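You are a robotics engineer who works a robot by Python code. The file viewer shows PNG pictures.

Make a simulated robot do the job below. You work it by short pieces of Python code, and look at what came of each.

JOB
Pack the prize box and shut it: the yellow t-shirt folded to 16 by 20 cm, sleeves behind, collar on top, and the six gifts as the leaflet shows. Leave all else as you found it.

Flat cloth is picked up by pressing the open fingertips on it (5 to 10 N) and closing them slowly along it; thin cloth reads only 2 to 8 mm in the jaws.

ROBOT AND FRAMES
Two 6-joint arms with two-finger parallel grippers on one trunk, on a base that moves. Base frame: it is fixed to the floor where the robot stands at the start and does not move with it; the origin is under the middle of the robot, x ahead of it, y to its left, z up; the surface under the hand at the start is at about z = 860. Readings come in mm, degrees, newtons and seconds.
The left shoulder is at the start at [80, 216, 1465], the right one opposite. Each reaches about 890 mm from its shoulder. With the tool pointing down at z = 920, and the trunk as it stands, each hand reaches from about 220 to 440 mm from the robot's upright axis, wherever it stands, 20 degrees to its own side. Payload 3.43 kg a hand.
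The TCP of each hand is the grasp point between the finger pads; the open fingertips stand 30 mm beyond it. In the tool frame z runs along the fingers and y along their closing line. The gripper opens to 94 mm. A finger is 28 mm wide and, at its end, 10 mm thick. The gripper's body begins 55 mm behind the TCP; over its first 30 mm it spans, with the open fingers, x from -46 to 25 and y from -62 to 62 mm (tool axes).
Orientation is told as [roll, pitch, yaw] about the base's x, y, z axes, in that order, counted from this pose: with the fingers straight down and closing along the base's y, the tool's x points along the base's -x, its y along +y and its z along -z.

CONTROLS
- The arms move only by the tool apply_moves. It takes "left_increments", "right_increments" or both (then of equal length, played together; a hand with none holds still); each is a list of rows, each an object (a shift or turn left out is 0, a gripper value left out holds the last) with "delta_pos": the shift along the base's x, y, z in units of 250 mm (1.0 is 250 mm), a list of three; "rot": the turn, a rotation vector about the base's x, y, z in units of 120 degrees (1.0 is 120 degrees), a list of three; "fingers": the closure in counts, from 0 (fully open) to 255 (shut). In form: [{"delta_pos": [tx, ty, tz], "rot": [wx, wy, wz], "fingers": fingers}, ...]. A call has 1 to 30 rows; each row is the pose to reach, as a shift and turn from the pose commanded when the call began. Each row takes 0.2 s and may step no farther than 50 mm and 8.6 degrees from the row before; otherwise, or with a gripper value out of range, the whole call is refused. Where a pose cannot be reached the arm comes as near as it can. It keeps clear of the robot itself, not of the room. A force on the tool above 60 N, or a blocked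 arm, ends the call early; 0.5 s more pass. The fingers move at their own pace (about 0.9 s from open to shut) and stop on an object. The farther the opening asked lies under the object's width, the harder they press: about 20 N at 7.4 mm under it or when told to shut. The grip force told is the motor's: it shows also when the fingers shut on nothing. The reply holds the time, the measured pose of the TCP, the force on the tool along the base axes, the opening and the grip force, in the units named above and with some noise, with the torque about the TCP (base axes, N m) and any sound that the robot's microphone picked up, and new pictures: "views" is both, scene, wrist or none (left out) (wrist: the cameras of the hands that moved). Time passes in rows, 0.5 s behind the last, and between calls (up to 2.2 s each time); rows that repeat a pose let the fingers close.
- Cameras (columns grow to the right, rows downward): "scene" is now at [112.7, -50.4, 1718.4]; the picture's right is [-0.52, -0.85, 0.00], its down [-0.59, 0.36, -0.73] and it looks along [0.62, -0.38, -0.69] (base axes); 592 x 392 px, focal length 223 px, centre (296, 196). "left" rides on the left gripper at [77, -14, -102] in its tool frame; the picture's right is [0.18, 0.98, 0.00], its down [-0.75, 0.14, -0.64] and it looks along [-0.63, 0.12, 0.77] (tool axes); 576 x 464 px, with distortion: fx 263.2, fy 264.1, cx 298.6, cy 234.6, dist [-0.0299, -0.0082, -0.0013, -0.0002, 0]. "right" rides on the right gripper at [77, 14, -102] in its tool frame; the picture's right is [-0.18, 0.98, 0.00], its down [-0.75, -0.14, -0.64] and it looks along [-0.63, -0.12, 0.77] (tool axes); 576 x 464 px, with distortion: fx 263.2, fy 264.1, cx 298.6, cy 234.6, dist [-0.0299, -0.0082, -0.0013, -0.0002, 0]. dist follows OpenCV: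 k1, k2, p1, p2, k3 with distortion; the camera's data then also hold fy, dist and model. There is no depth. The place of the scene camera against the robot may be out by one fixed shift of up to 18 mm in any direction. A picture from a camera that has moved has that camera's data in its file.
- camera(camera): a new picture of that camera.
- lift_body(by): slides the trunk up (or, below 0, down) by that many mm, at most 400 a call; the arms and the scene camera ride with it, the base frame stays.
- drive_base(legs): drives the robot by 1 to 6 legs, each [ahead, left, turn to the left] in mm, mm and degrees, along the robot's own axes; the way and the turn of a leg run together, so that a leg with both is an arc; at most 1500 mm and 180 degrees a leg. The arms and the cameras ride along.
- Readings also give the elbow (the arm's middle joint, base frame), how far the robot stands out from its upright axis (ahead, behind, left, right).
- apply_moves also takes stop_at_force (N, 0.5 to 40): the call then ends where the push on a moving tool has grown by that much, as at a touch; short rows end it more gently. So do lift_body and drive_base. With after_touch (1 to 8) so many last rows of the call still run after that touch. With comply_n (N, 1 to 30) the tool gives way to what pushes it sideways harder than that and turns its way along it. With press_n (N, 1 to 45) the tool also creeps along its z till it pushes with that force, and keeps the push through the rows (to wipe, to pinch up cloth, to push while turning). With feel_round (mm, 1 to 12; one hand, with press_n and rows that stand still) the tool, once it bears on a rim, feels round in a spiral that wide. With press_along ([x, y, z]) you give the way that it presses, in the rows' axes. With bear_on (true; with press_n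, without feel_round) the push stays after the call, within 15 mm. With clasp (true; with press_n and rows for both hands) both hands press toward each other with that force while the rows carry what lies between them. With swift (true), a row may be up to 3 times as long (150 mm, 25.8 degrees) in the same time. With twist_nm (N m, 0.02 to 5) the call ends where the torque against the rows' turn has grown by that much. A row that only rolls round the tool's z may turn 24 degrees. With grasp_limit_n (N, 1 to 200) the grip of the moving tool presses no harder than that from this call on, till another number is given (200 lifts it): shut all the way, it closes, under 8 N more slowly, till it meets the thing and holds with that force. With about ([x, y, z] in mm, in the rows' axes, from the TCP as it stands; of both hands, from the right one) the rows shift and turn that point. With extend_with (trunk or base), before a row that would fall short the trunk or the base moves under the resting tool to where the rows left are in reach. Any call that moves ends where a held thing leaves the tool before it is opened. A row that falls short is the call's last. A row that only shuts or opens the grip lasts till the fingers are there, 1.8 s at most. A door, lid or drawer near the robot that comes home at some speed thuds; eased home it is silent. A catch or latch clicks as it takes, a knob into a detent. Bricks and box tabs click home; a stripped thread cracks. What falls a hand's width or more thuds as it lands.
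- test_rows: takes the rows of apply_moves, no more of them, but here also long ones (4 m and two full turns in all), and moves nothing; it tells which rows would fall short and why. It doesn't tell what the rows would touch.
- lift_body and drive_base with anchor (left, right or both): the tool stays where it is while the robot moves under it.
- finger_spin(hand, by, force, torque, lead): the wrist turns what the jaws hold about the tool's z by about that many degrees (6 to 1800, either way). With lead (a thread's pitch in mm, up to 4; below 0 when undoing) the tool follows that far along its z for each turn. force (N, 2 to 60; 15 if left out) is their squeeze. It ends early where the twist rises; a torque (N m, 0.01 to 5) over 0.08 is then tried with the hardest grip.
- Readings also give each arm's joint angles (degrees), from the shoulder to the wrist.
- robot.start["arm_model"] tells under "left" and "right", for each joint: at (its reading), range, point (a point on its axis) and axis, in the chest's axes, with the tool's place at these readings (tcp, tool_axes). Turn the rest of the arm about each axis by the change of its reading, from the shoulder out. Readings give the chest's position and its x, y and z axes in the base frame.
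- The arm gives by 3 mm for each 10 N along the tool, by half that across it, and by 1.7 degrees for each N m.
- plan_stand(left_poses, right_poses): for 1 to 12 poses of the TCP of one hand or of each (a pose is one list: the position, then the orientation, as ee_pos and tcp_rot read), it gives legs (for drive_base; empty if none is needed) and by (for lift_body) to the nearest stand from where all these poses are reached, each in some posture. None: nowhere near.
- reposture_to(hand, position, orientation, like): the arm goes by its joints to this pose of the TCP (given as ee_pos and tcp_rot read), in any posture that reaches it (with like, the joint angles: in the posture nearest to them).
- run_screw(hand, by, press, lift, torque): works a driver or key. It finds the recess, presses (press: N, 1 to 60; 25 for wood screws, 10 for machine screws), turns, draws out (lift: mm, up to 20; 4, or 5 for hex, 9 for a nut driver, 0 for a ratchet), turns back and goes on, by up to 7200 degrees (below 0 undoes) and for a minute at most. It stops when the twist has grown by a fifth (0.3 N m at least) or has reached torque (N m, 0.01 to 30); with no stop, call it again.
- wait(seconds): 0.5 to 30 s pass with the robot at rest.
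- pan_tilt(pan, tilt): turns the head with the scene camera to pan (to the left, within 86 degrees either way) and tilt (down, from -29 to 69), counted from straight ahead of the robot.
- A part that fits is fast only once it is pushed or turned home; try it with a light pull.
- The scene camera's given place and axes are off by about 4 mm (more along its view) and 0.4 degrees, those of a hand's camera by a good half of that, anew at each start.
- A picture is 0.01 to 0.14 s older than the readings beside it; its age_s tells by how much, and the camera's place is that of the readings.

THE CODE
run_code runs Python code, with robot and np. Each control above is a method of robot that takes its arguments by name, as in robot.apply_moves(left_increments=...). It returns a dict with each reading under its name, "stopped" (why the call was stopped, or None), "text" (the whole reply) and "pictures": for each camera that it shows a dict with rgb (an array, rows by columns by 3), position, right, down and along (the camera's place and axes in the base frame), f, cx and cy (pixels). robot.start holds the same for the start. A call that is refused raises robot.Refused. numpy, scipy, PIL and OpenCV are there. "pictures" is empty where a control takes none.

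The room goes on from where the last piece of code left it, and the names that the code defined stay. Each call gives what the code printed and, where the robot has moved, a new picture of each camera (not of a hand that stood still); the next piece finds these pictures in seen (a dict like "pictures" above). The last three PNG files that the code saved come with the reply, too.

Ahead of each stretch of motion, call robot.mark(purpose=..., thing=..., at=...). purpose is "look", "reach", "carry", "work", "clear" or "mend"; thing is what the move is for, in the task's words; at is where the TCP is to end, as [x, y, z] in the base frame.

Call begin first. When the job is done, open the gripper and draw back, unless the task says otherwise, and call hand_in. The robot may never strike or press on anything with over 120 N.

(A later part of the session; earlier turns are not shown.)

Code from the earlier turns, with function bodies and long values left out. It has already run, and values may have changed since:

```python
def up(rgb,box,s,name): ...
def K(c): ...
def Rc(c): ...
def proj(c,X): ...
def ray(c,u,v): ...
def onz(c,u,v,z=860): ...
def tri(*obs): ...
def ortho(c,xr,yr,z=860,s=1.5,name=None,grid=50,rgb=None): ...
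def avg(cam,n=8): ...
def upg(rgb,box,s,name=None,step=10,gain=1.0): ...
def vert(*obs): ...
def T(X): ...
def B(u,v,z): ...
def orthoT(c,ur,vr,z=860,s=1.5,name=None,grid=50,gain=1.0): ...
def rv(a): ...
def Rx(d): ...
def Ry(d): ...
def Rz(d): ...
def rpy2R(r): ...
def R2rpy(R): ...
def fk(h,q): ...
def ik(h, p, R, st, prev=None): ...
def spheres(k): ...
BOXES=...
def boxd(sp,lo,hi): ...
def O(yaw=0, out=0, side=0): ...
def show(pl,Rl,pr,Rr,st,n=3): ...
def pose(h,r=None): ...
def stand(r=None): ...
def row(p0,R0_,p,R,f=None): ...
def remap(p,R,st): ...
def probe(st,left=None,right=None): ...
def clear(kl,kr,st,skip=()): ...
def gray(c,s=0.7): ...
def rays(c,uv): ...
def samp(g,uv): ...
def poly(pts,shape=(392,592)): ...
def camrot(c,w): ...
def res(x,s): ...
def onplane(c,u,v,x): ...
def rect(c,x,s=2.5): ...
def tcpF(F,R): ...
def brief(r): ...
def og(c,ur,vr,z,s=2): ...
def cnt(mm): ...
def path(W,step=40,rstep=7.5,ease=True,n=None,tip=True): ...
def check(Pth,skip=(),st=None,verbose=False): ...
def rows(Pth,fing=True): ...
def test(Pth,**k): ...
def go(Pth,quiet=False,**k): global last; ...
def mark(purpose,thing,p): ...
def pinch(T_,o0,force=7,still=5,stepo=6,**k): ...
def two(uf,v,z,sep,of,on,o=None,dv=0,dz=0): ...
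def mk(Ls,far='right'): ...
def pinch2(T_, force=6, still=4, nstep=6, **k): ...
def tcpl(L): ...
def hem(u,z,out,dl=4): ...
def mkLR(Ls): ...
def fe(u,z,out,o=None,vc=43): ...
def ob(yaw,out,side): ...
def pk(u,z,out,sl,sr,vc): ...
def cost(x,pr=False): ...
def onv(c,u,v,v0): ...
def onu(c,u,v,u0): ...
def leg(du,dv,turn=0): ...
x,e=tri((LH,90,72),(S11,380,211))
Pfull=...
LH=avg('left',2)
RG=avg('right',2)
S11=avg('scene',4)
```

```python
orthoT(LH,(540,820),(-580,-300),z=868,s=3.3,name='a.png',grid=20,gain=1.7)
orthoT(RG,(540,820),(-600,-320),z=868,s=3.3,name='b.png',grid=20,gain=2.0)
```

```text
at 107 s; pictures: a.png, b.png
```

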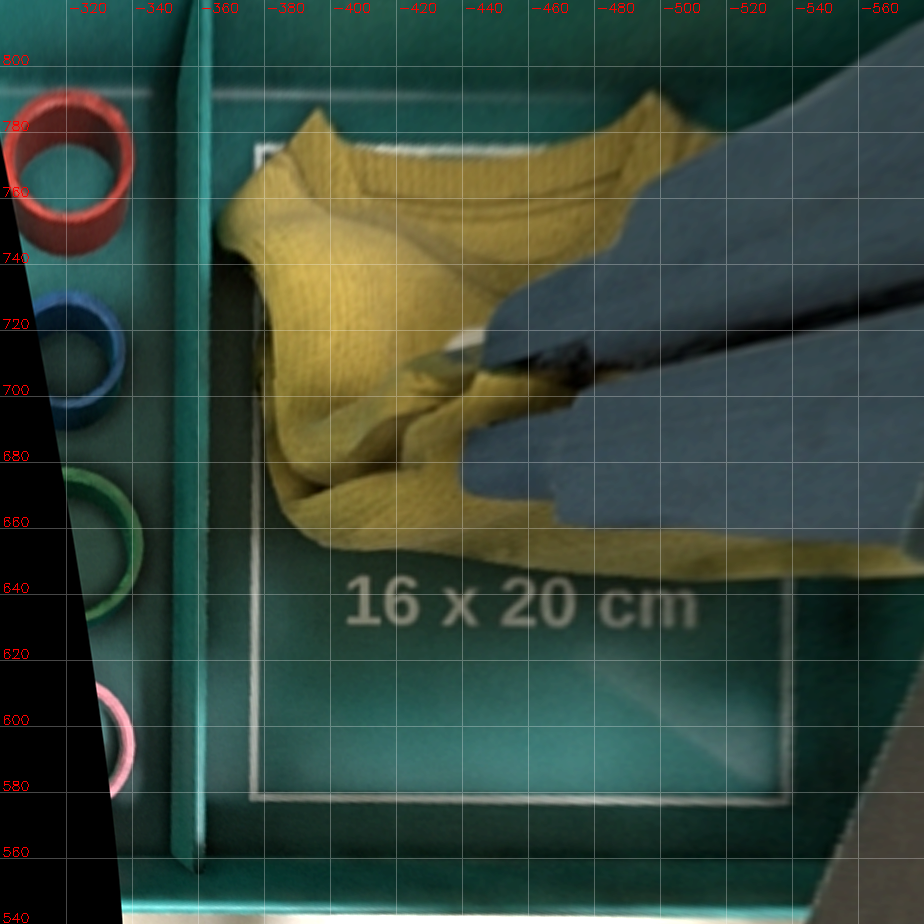

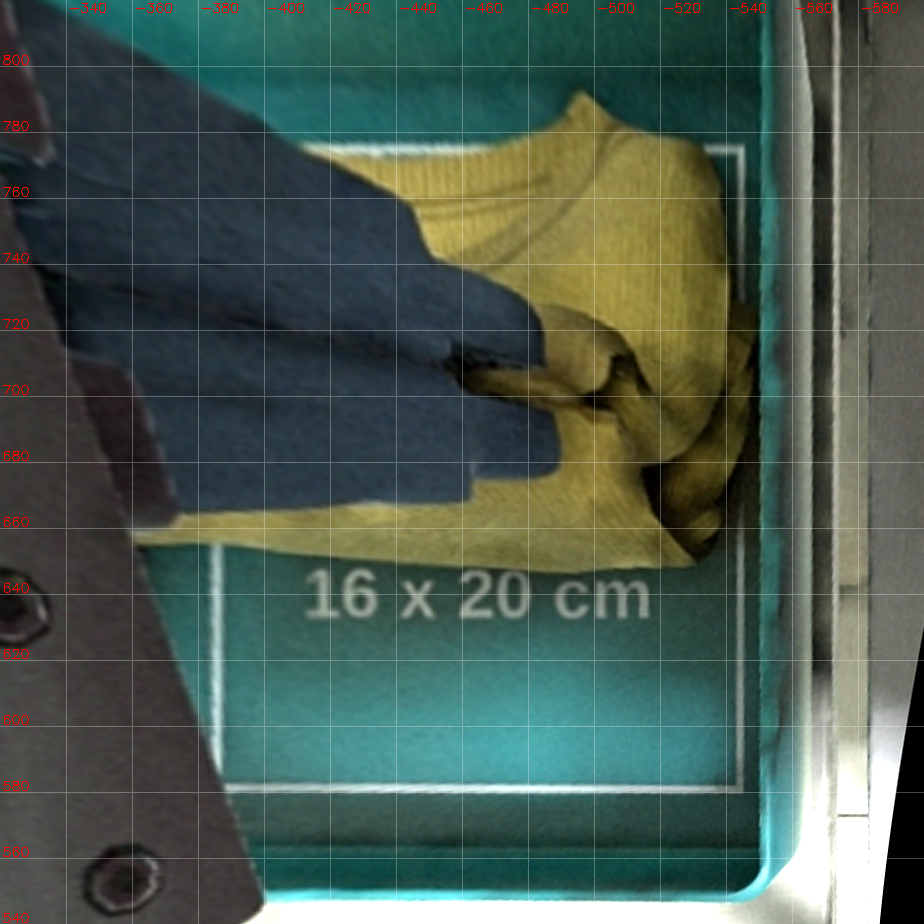

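```python
Pb=path(mkLR([pk(620,967,17,-3,-2,-460)]),step=10,rstep=4); check(Pb); go(Pb)
LH=avg('left',2); RG=avg('right',2)
orthoT(LH,(540,820),(-580,-300),z=868,s=3.3,name='a.png',grid=20,gain=1.7)
orthoT(RG,(540,820),(-600,-320),z=868,s=3.3,name='b.png',grid=20,gain=2.0)
```

```text
rows 4 margins {'left': (np.float64(27.8), 0, [-54.0, 36.0, 0.0, 59.0, -12.0, -79.0, -45.0]), 'right': (np.float64(18.8), 3, [26.0, -2.0, 0.0, 115.0, 3.0, -96.0, -105.0])} jump 2 [('r-post', (22, 3)), ('arms', (23, 1)), ('r-board', (26, 3)), ('l-chest', (61, 3))]
t=108.8 stopped=None stand=[ 120.7 -217.7    9.4 1464.4]
 left: tcp [ 611.9 -400.4  995.5] tip [ 620.5 -401.9  966.8] rpyT [ 16.8  -2.7 -90.7] F [1.5, 1.9, -2.2] open 6.4 grip 16.0 q [-55.4, 34.9, 0.0, 62.3, -10.0, -83.4, -44.7]
 right: tcp [ 614.5 -517.5  995.6] tip [ 623.2 -518.6  966.9] rpyT [-16.8   2.1  89.6] F [3.3, 1.4, 0.2] open 4.8 grip 19.7 q [25.9, -1.7, 0.0, 114.8, 2.6, -96.4, -105.5]
 left joints allow a turn about the tool's z of: [120.0, -150.0]
 right joints allow a turn about the tool's z of: [270.0, -60.0]
at 109 s; pictures: scene, right, left, a.png, b.png
```

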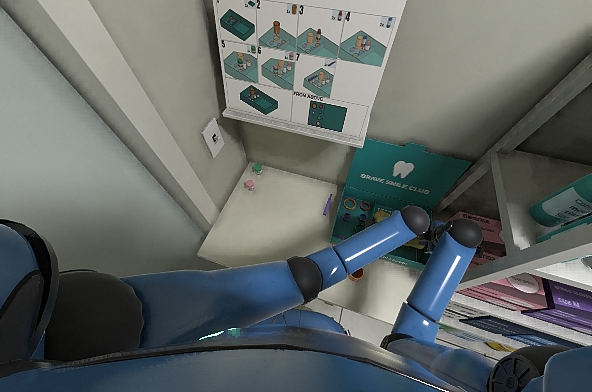

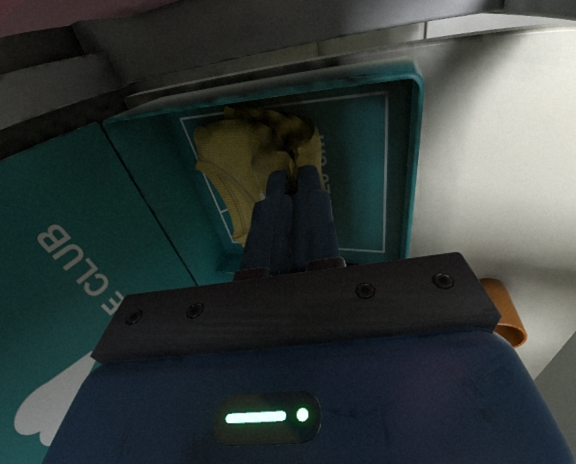

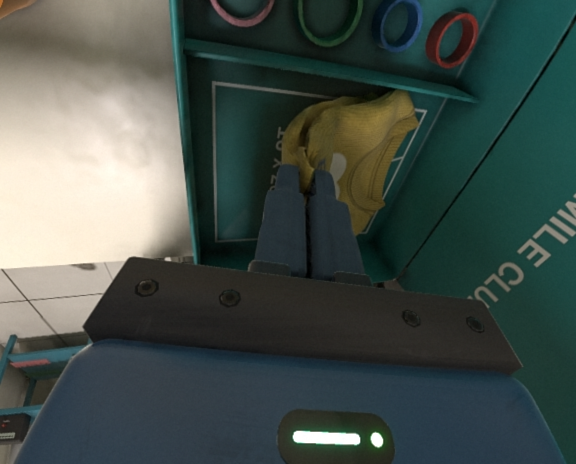

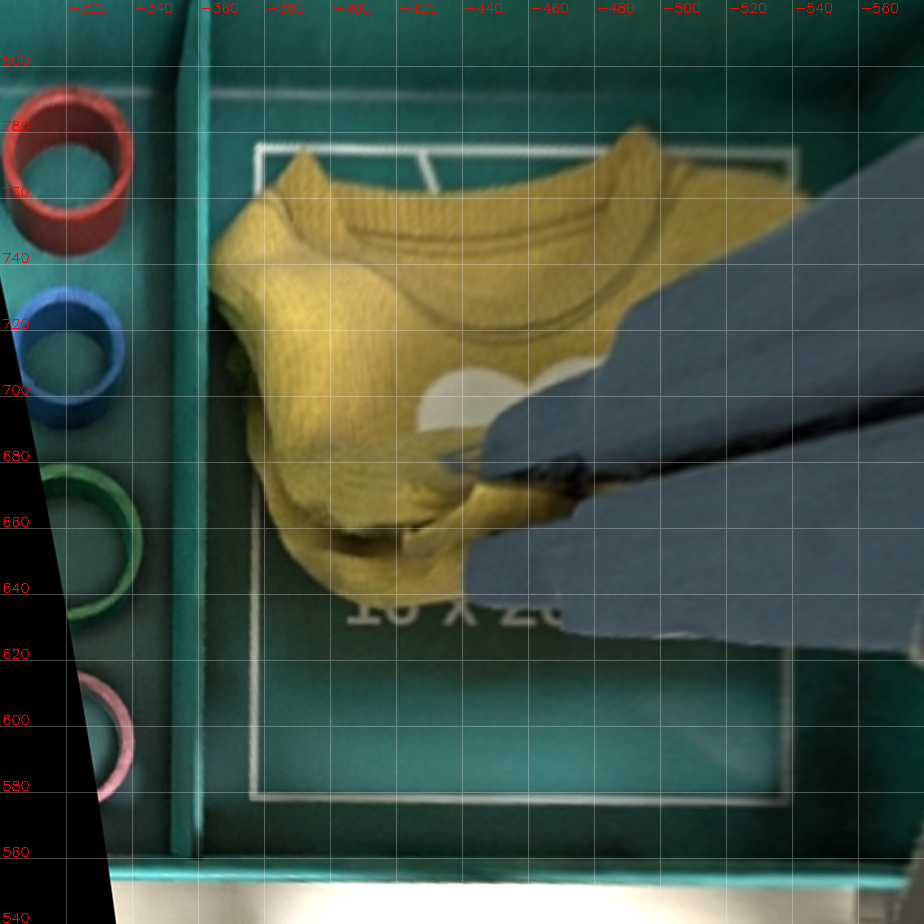

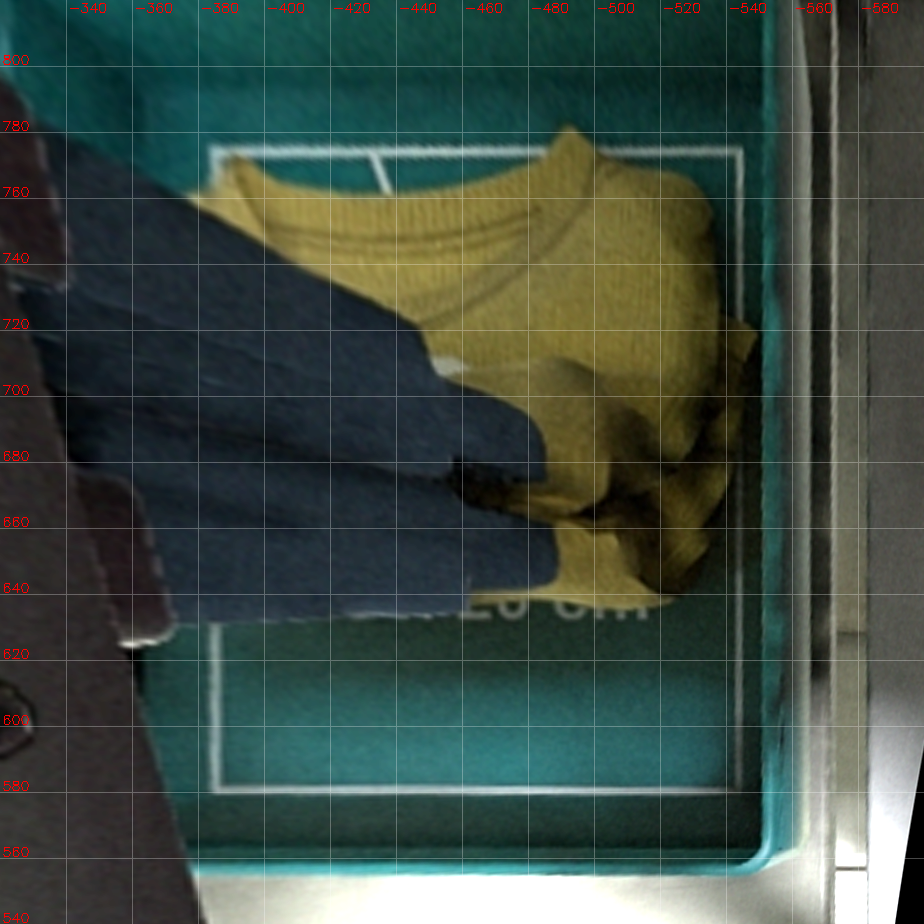

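```python
def pk2(u,z,out,du,o=None,vc=-460): return ((u,vc+58.5,z),ob(-90,out,-3),o),((u+du,vc-58.5,z),ob(90,out,-2),o)
Pb=path(mkLR([pk2(609,965,11,-2),pk2(600,940,7,-3),pk2(598,915,4,-2),pk2(599,897,3,-1)]),step=11,rstep=4); check(Pb)
mark("carry","yellow t-shirt",(597,-400,927))
go(Pb)
LH=avg('left',2); RG=avg('right',2)
orthoT(LH,(540,820),(-580,-300),z=875,s=3.3,name='a.png',grid=20,gain=1.7)
orthoT(RG,(540,820),(-600,-320),z=875,s=3.3,name='b.png',grid=20,gain=2.0)
```

```text
rows 10 margins {'left': (np.float64(7.5), 9, [-53.0, 43.0, 0.0, 37.0, 0.0, -75.0, -47.0]), 'right': (np.float64(11.7), 2, [25.0, -0.0, 0.0, 113.0, 1.0, -103.0, -105.0])} jump 4 [('r-post', (19, 3)), ('r-pinkb', (19, 9)), ('arms', (23, 0)), ('r-board', (25, 1))]
t=111.3 stopped=None stand=[ 120.2 -217.6    9.4 1464.4]
 left: tcp [ 597.5 -399.6  927.6] tip [ 599.1 -401.2  897.7] rpyT [  3.1  -3.1 -90.1] F [-1.1, 0.5, 2.0] open 6.4 grip 15.7 q [-52.8, 43.1, 0.0, 36.7, 0.2, -75.4, -46.9]
 right: tcp [ 596.4 -517.3  927. ] tip [ 597.9 -518.4  897.1] rpyT [-3.   2.1 89.7] F [2.1, 1.2, 1.4] open 4.8 grip 20.0 q [24.6, 1.1, 0.0, 100.7, -1.3, -98.4, -104.9]
 left joints allow a turn about the tool's z of: [120.0, -150.0]
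 right joints allow a turn about the tool's z of: [270.0, -60.0]
at 111 s; pictures: scene, right, left, a.png, b.png
```

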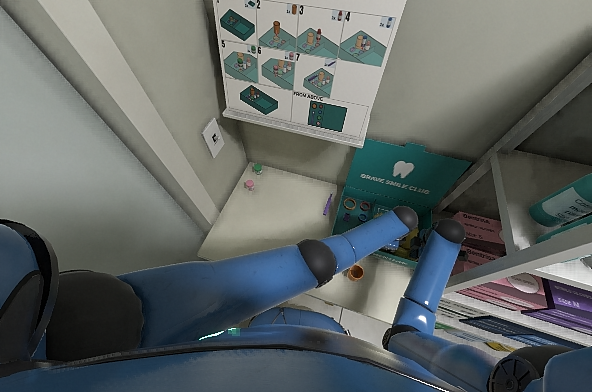

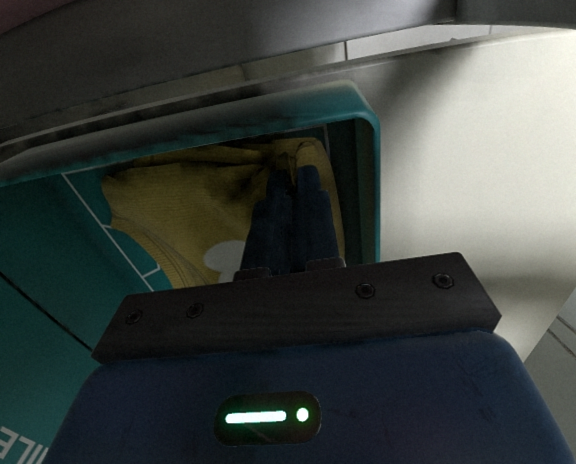

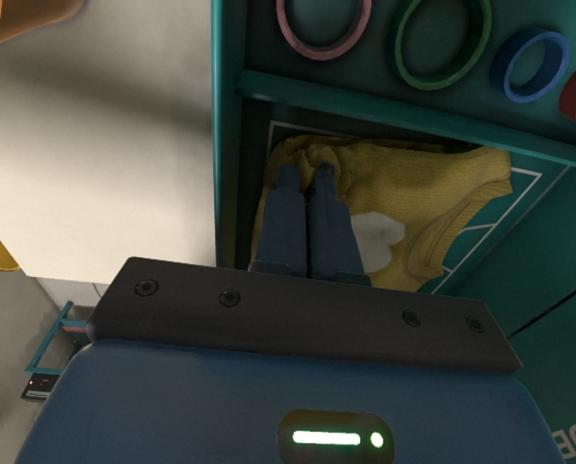

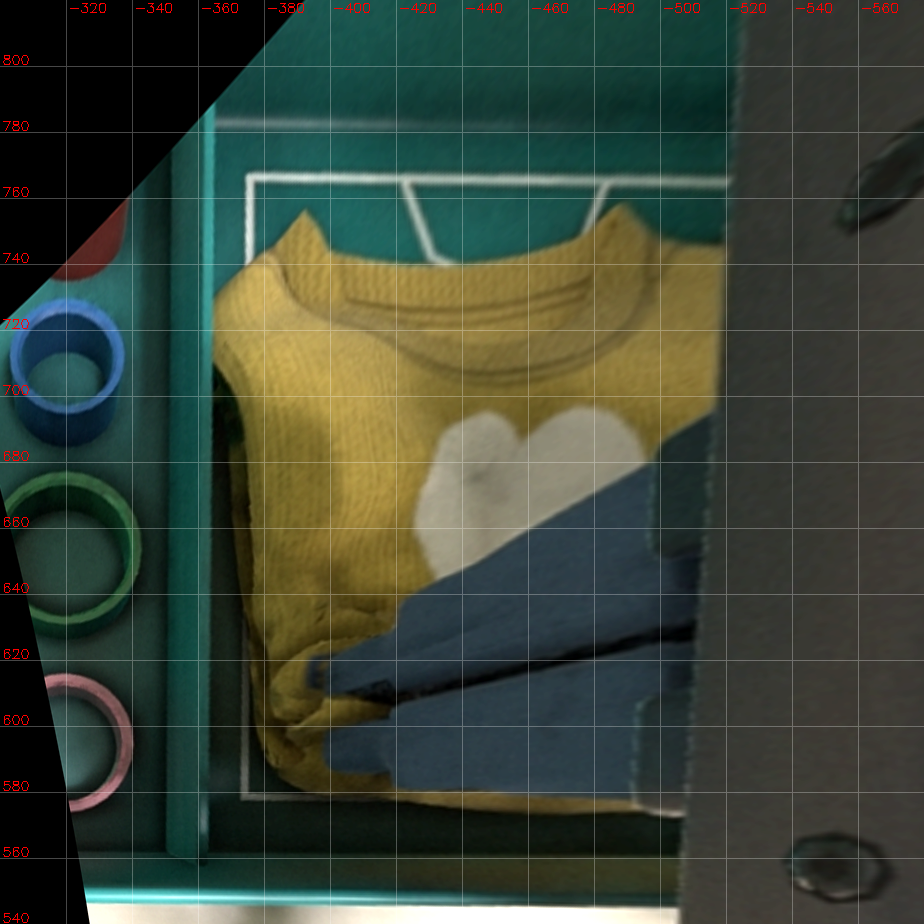

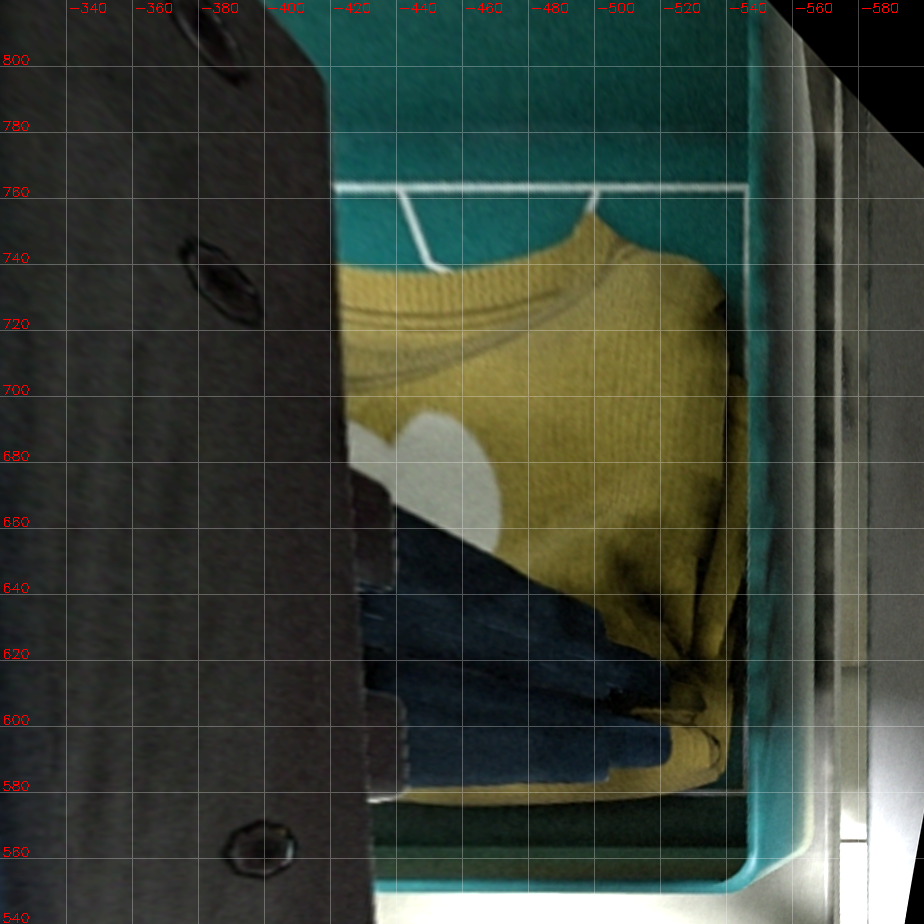

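```python
mark("clear","yellow t-shirt",(612,-385,995))
seq=[pk2(600,892,3,-1,0),pk2(602,891,3,-1,18),pk2(603,892,3,-1,22),pk2(603,893,3,-1,22),pk2(603,903,3,-1,22),pk2(603,922,4,-1,22),pk2(604,944,6,-1,22),pk2(608,960,9,-1,24,-455),pk2(614,968,12,-1,28,-445)]
Pb={'left':tcpl([a for a,b in seq]),'right':tcpl([b for a,b in seq])}; check(Pb); go(Pb)
LH=avg('left',2); RG=avg('right',2)
orthoT(LH,(540,820),(-580,-300),z=880,s=3.3,name='a.png',grid=20,gain=1.7)
orthoT(RG,(540,820),(-600,-320),z=880,s=3.3,name='b.png',grid=20,gain=2.0)
```

```text
rows 9 margins {'left': (np.float64(4.8), 2, [-52.0, 45.0, 0.0, 32.0, 0.0, -73.0, -47.0]), 'right': (np.float64(11.2), 6, [25.0, 1.0, 0.0, 109.0, -0.0, -104.0, -105.0])} jump 8 [('r-pinkb', (15, 1)), ('arms', (23, 0)), ('r-post', (24, 8)), ('r-board', (30, 7))]
t=114.2 stopped=None stand=[ 120.5 -217.3    9.4 1464.4]
 left: tcp [ 607.3 -384.5  997.1] tip [ 613.4 -386.1  967.8] rpyT [ 11.7  -3.1 -90.4] F [-0.1, 1.8, 0.3] open 28.4 grip 0.0 q [-53.2, 34.5, 0.0, 64.2, -5.8, -88.0, -47.0]
 right: tcp [ 606.5 -502.1  997.2] tip [ 612.7 -503.   967.9] rpyT [-11.9   1.8  89.9] F [1.8, 0.8, -0.4] open 28.0 grip 0.2 q [23.2, -0.6, 0.0, 114.8, 1.1, -102.1, -103.3]
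 left joints allow a turn about the tool's z of: [120.0, -150.0]
 right joints allow a turn about the tool's z of: [270.0, -70.0]
at 114 s; pictures: scene, right, left, a.png, b.png
```

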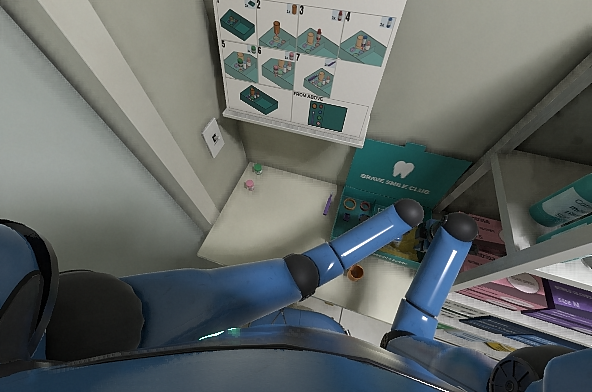

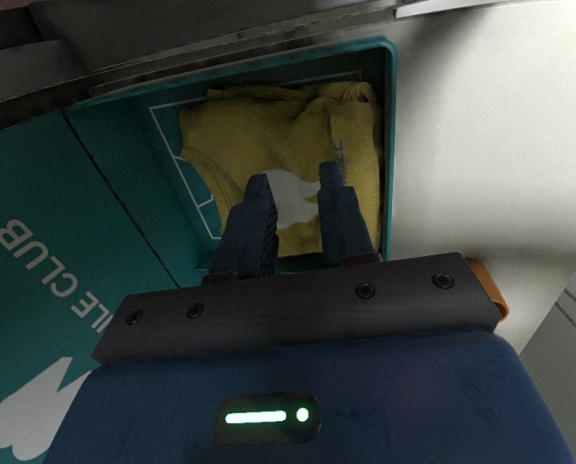

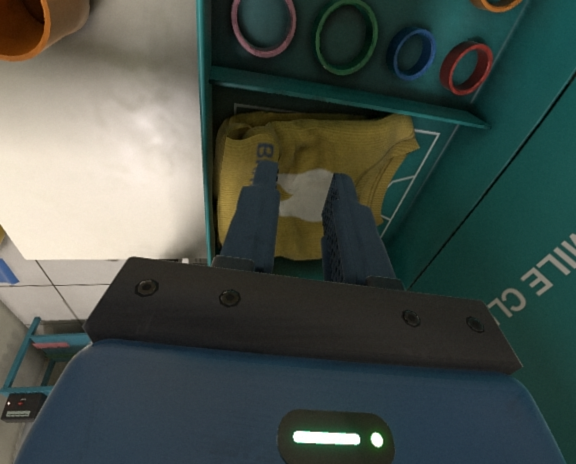

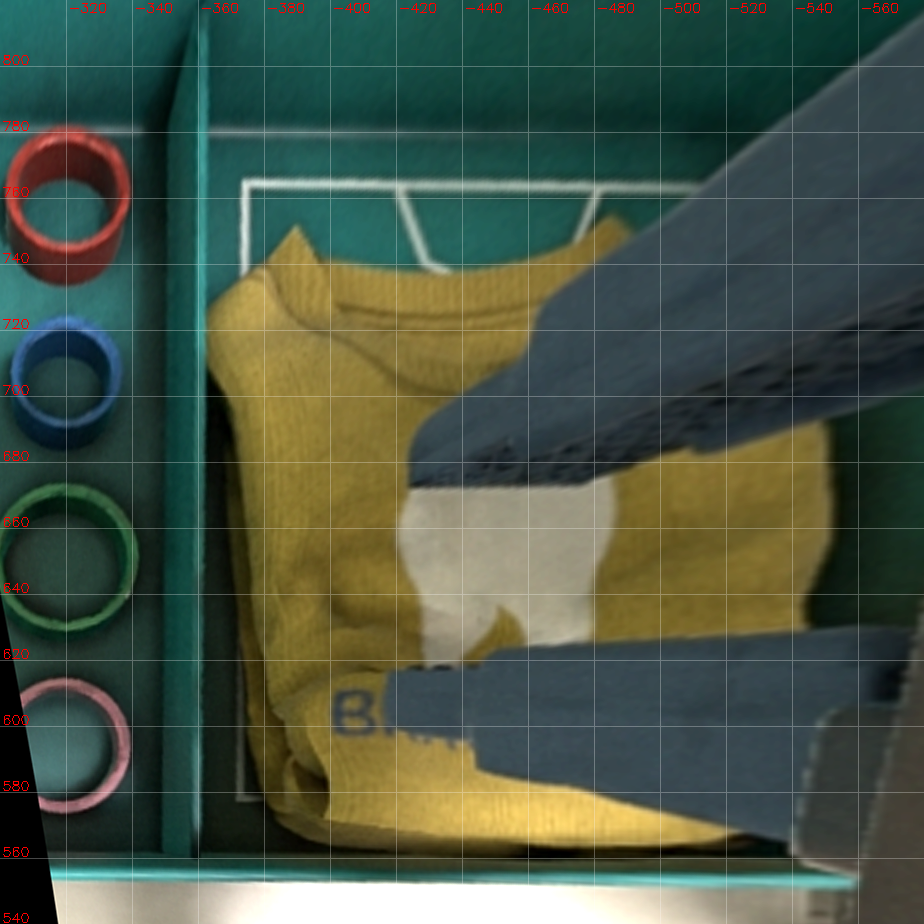

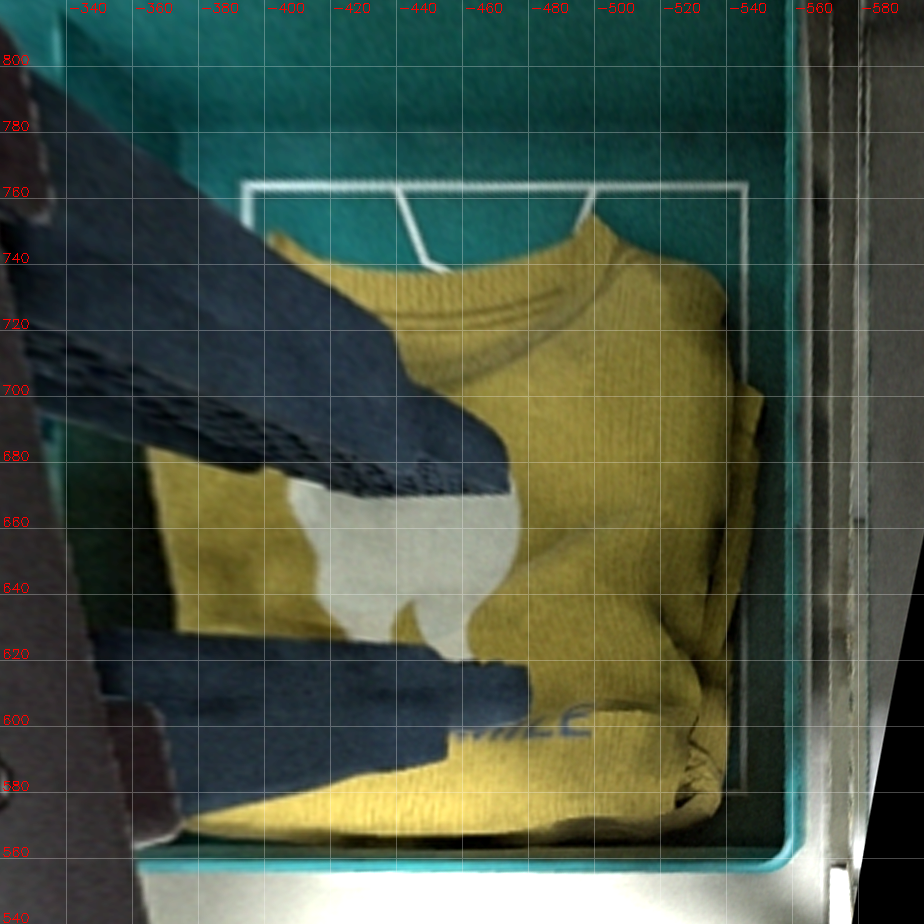

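```python
LH=avg('left',8); RG=avg('right',8); S12=avg('scene',6)
upg(LH['rgb'],(195,85,455,275),5,'a.png',10,2.0); upg(RG['rgb'],(140,65,400,270),5,'b.png',10,2.3)
print(T(np.array(LH['position'])),T(np.array(RG['position'])))
```

```text
[ 572.2 -302.5 1090.4] [ 571.8 -574.7 1096.3]
at 114 s; pictures: a.png, b.png
```

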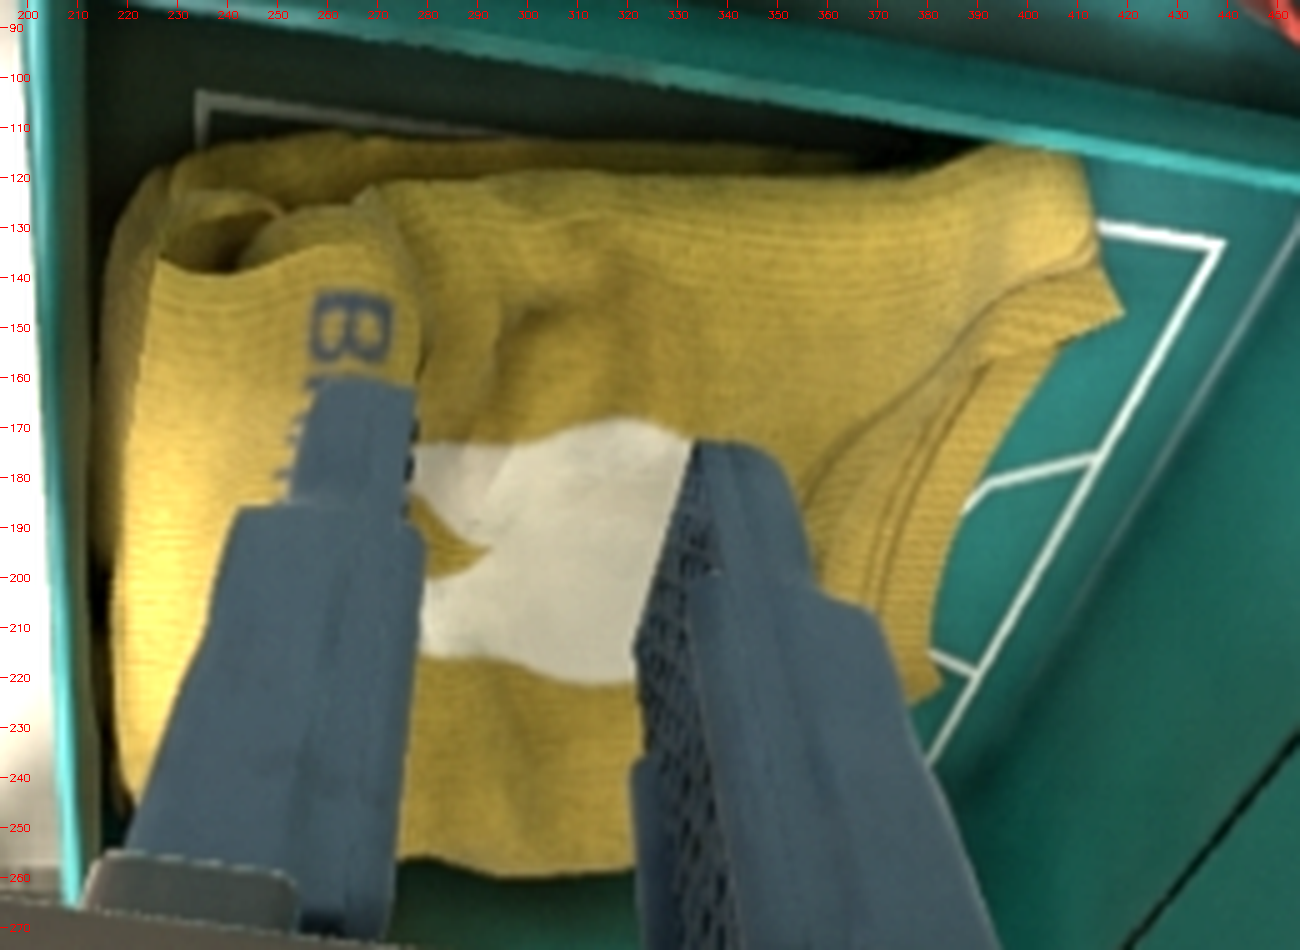

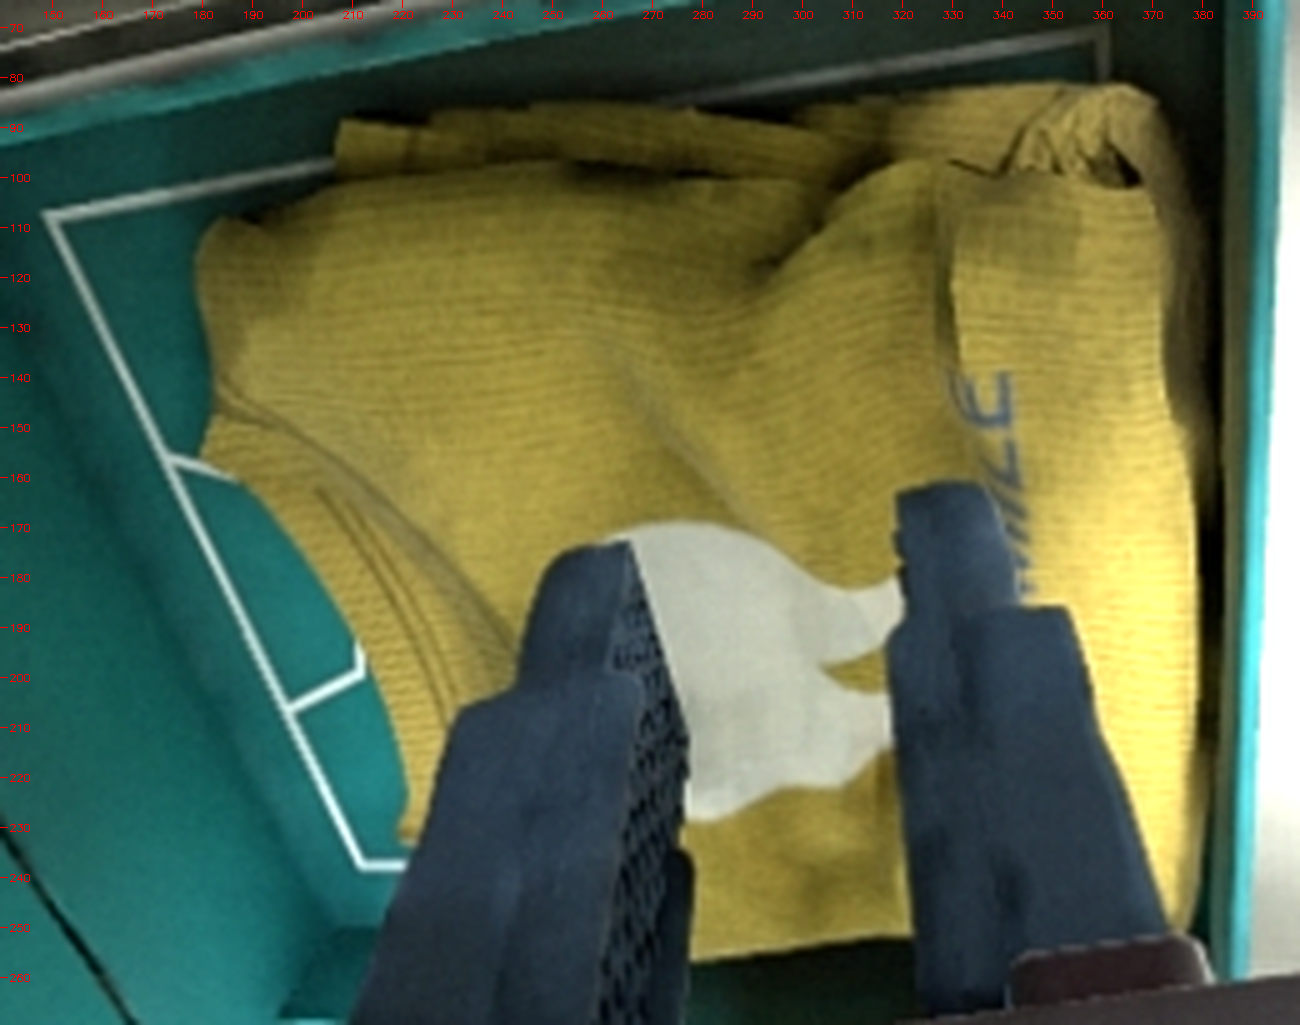

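```python
for nm,o in dict(outlineFL=[(LH,438.3,133.3),(RG,212,237.3)],collarL=[(LH,419,147.3),(RG,219,232.5)],collarR=[(LH,382.5,222.5),(RG,179.5,156)],notch=[(LH,293,194.3),(RG,302.5,198)],
   toothL=[(LH,319,168.3),(RG,281,228.5)],toothR=[(LH,314,221.3),(RG,277,168.7)],edgeR=[(LH,300,260),(RG,250,97)],edgeL=[(LH,305,119),(RG,280,257)]).items():
    x,e=tri(*o); print(nm,T(x),e)
for z in (865,875,885,895,905,915,925): print(z,'B',T(onz(LH,265,143,z)),'E',T(onz(RG,335,139,z)),'foldL',T(onz(LH,226,137,z)),'foldR',T(onz(RG,368,102,z)),'shL',T(onz(LH,402,113,z)),'hemR',T(onz(RG,208,88.5,z)))
```

```text
outlineFL [ 780.  -380.   862.1] [array([-0.6, -0.2]), array([-0.4,  0.2])]
collarL [ 759.8 -393.9  869.3] [array([-0.5, -0.2]), array([-0.3,  0.2])]
collarR [ 764.2 -495.6  869.5] [array([0.1, 0. ]), array([ 0.1, -0. ])]
notch [ 636.5 -448.   884.8] [array([1.1, 0.2]), array([ 1.1, -0.2])]
toothL [ 659.3 -416.5  889.6] [array([6.4, 2. ]), array([ 5.7, -1.3])]
toothR [ 659.9 -479.4  886.4] [array([-3.8, -0.9]), array([-4.4,  1.3])]
edgeR [ 661.  -541.5  889.4] [array([0.6, 0.2]), array([ 1. , -0.2])]
edgeL [ 652.3 -378.7  891.5] [array([24.9, 10.5]), array([19.2, -1.9])]
865 B [ 605.9 -407.5  865. ] E [ 604.1 -494.   865. ] foldL [ 572.  -405.3  865. ] foldR [ 575.3 -520.7  865. ] shL [ 727.9 -365.7  865. ] hemR [ 708.7 -549.7  865. ]
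875 B [ 604.4 -402.9  875. ] E [ 602.7 -497.5  875. ] foldL [ 572.  -400.8  875. ] foldR [ 575.1 -523.   875. ] shL [ 721.  -362.9  875. ] hemR [ 702.8 -550.8  875. ]
885 B [ 602.9 -398.2  885. ] E [ 601.3 -501.   885. ] foldL [ 572.  -396.2  885. ] foldR [ 575.  -525.3  885. ] shL [ 714.1 -360.1  885. ] hemR [ 696.9 -551.9  885. ]
895 B [ 601.4 -393.6  895. ] E [ 599.9 -504.5  895. ] foldL [ 572.  -391.7  895. ] foldR [ 574.8 -527.7  895. ] shL [ 707.2 -357.3  895. ] hemR [ 691. -553.  895.]
905 B [ 599.9 -388.9  905. ] E [ 598.5 -508.   905. ] foldL [ 572.1 -387.1  905. ] foldR [ 574.7 -530.   905. ] shL [ 700.3 -354.5  905. ] hemR [ 685. -554.  905.]
915 B [ 598.4 -384.2  915. ] E [ 597.1 -511.5  915. ] foldL [ 572.1 -382.5  915. ] foldR [ 574.5 -532.3  915. ] shL [ 693.3 -351.7  915. ] hemR [ 679.1 -555.1  915. ]
925 B [ 596.9 -379.6  925. ] E [ 595.7 -515.   925. ] foldL [ 572.1 -378.   925. ] foldR [ 574.4 -534.7  925. ] shL [ 686.4 -348.9  925. ] hemR [ 673.2 -556.2  925. ]
at 114 s; pictures: none, as the robot has not moved
```

```python
Pb=path({'left':[((610,-270,985),O(-70,12,-5),34),((615,-110,985),O(-38,14,-3),46),((635,50,975),O(-10,16,0),56),((650,130,960),O(0,17,0),60)],
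         'right':[((614,-478,972),O(84,9,0),34),((606,-462,968),O(48,5,0),50),((594,-460,950),O(12,2,0),64),((591,-460,932),O(0,0,0),68)]},step=42,rstep=8)
test(Pb)
```

```text
rows 16 margins {'left': (np.float64(14.9), 7, [-26.0, 11.0, 0.0, 103.0, -1.0, -100.0, -23.0]), 'right': (np.float64(5.1), 9, [17.0, 2.0, 0.0, 112.0, 1.0, -110.0, -42.0])} jump 9 [('r-post', (23, 4)), ('arms', (41, 0)), ('r-board', (42, 0)), ('l-switch', (50, 15))]
every row is in reach
at 114 s; pictures: scene
```

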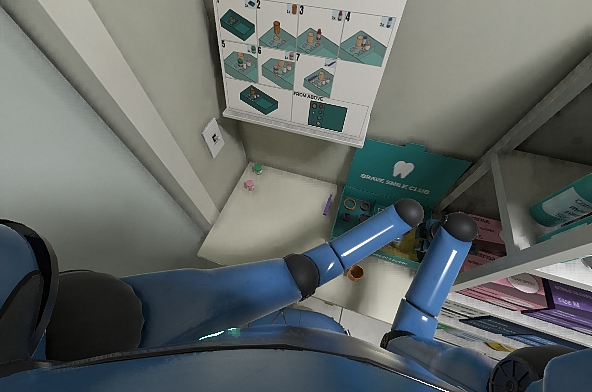

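```python
import inspect
print(pose('left'),pose('right'),stand())
print({k:len(v) for k,v in Pb.items()})
print(BOXES)
S13=avg('scene',6)
from PIL import Image
Image.fromarray(S13['rgb'].astype(np.uint8)).resize((1184,784),Image.LANCZOS).save('s13.png')
```

```text
(array([ 607.27868466, -384.45306496,  997.1       ]), array([[ 0.00697104,  0.97927551,  0.20241266],
       [ 0.99851234,  0.00413002, -0.05436963],
       [-0.05407881,  0.20249055, -0.97778988]])) (array([ 606.47703164, -502.09454298,  997.2       ]), array([[-0.00174447, -0.9785188 ,  0.20615023],
       [-0.99950504, -0.0047692 , -0.03109556],
       [ 0.03141076, -0.20610244, -0.97802615]])) (np.float64(120.49709520149658), np.float64(-217.33046277041208), 9.399999999999999, np.float64(1464.3999999999999))
{'left': 16, 'right': 16}
{'wallL': [(477, 255, 0), (900, 400, 2500)], 'door': [(-600, 337, 0), (477, 400, 2500)], 'back': [(840, -1500, 0), (900, 400, 2500)], 'ledge': [(705, -235, 1230), (840, 220, 1268)], 'leaf': [(735, -225, 1268), (840, 205, 1340)], 'leaf2': [(755, -225, 1340), (840, 205, 1550)], 'switch': [(670, 235, 1060), (760, 260, 1190)], 'table': [(357, -567, 820), (840, 255, 860)], 'post': [(482, -615, 0), (520, -576, 1700)], 'post2': [(800, -615, 0), (840, -574, 1700)], 'board': [(482, -1500, 1215), (840, -574, 1450)], 'pinkb': [(495, -1500, 800), (790, -625, 1005)], 'lid1': [(785, -558, 860), (840, -218, 1000)], 'lid2': [(793, -558, 1000), (840, -218, 1100)], 'lid3': [(803, -558, 1100), (840, -218, 1200)]}
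at 114 s; pictures: s13.png
```

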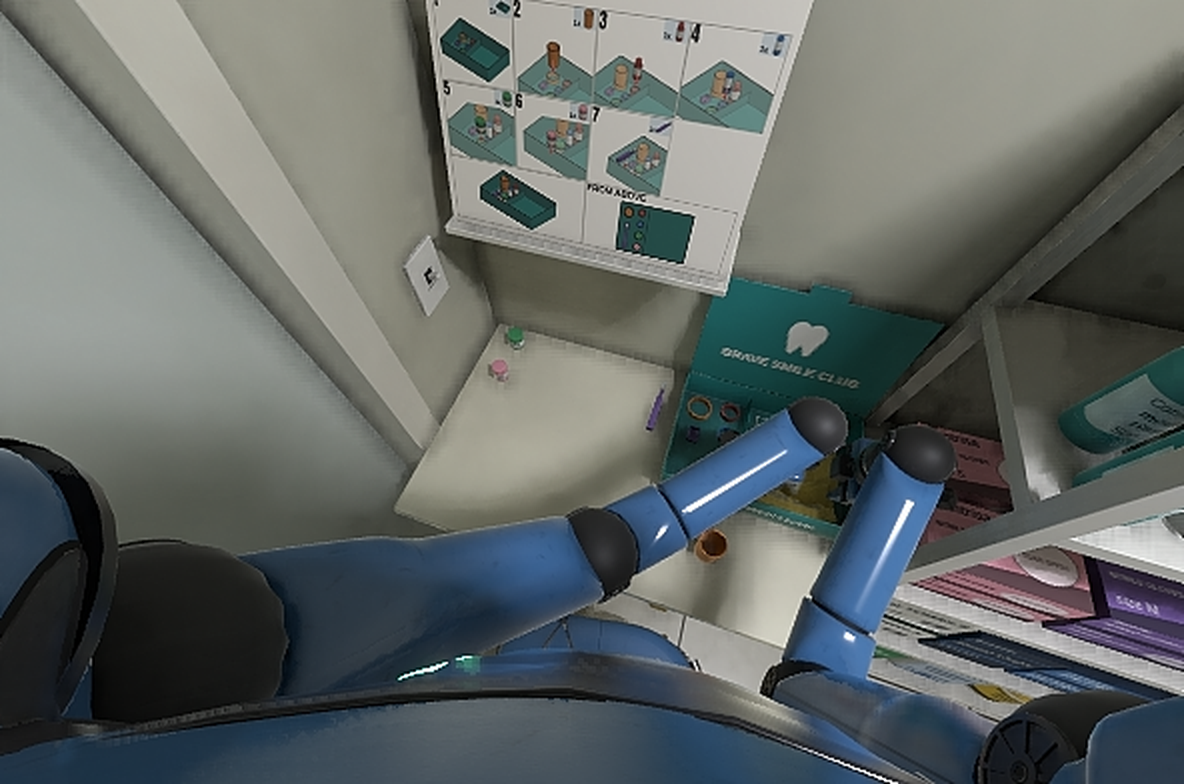

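```python
for h in Pb:
    print(h)
    for p,R,o in Pb[h]: print('  ',(p+30*R[:,2]).round(),R2rpy(R).round(),round(o))
test(Pb)
a=avg('left',4); b=avg('right',4)
Image.fromarray(np.hstack([a['rgb'],b['rgb']]).astype(np.uint8)).save('lr.png')
```

```text
left
   [ 612. -363.  972.] [ 11.  -4. -86.] 29
   [ 611. -323.  980.] [ 11.  -6. -80.] 31
   [ 610. -284.  985.] [ 10.  -8. -73.] 33
   [ 610. -244.  985.] [  9. -10. -65.] 36
   [ 611. -207.  985.] [  8. -11. -58.] 38
   [ 612. -178.  985.] [  8. -11. -52.] 41
   [ 613. -150.  985.] [  7. -12. -46.] 43
   [ 614. -121.  985.] [  7. -13. -40.] 45
   [616. -88. 985.] [  6. -13. -34.] 48
   [620. -56. 984.] [  5. -14. -28.] 50
   [624. -24. 982.] [  5. -14. -22.] 52
   [629.  10. 979.] [  4. -15. -17.] 54
   [635.  48. 975.] [  3. -16. -11.] 56
   [642.  87. 969.] [  2. -16.  -5.] 58
   [647. 117. 963.] [  1. -17.  -2.] 59
   [650. 130. 960.] [ -0. -17.   0.] 60
right
   [ 613. -497.  969.] [-11.   1.  90.] 29
   [ 614. -488.  971.] [-10.   0.  88.] 31
   [ 614. -480.  972.] [-9. -1. 85.] 33
   [ 614. -474.  972.] [-8. -2. 81.] 36
   [ 612. -470.  971.] [-7. -2. 74.] 40
   [ 611. -466.  971.] [-6. -3. 66.] 43
   [ 609. -464.  970.] [-5. -3. 58.] 46
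   [ 607. -462.  968.] [-4. -3. 51.] 49
   [ 605. -462.  967.] [-3. -3. 43.] 52
   [ 602. -461.  964.] [-2. -3. 35.] 55
   [ 599. -460.  961.] [-2. -3. 28.] 58
   [ 596. -460.  956.] [-1. -3. 20.] 61
   [ 594. -460.  950.] [-0. -2. 12.] 64
   [ 592. -460.  943.] [-0. -1.  6.] 66
   [ 591. -460.  935.] [-0. -0.  2.] 67
   [ 591. -460.  932.] [-0.  0.  0.] 68
rows 16 margins {'left': (np.float64(14.9), 7, [-26.0, 11.0, 0.0, 103.0, -1.0, -100.0, -23.0]), 'right': (np.float64(5.1), 9, [17.0, 2.0, 0.0, 112.0, 1.0, -110.0, -42.0])} jump 9 [('r-post', (23, 4)), ('arms', (41, 0)), ('r-board', (42, 0)), ('l-switch', (50, 15))]
every row is in reach
at 114 s; pictures: scene, lr.png
```

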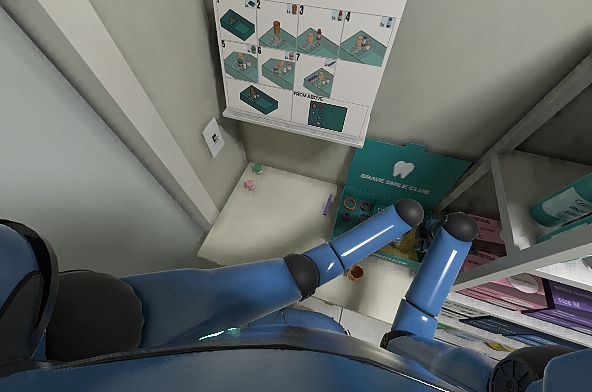

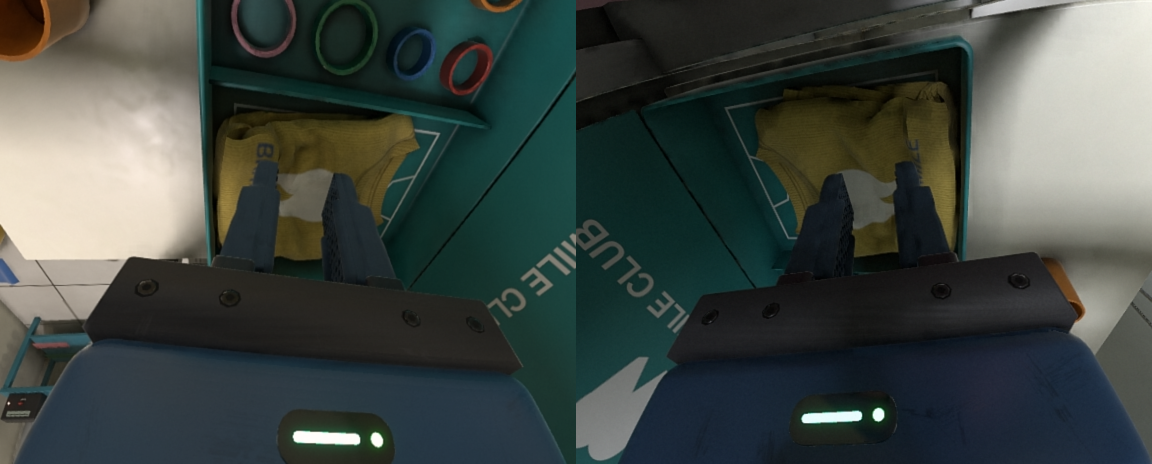

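```python
mark('reach','yellow t-shirt',(591,-460,962))
go(Pb)
R20=avg('right',4); LJ0=avg('left',4); S14=avg('scene',6)
orthoT(S14,(540,830),(-600,-190),z=885,s=2.5,name='o.png',gain=1.6)
```

```text
t=118.0 stopped=None stand=[ 120.5 -217.6    9.4 1464.4]
 left: tcp [641.6 129.8 988.2] tip [650.3 129.8 959.5] rpyT [  0.2 -16.8  -0.3] F [0.3, -0.1, 0.7] open 59.6 grip 0.0 q [6.4, 13.9, 0.0, 94.2, 4.5, -91.8, -15.6]
 right: tcp [ 591.3 -459.4  962.1] tip [ 591.1 -459.5  932.1] rpyT [-0.2  0.2 -0.1] F [1.3, 0.8, 1.6] open 67.6 grip 0.0 q [16.4, 1.4, 0.0, 106.9, -0.2, -108.4, -6.7]
 left joints allow a turn about the tool's z of: [150.0, -180.0]
 right joints allow a turn about the tool's z of: [170.0, -160.0]
at 118 s; pictures: scene, right, left, o.png
```

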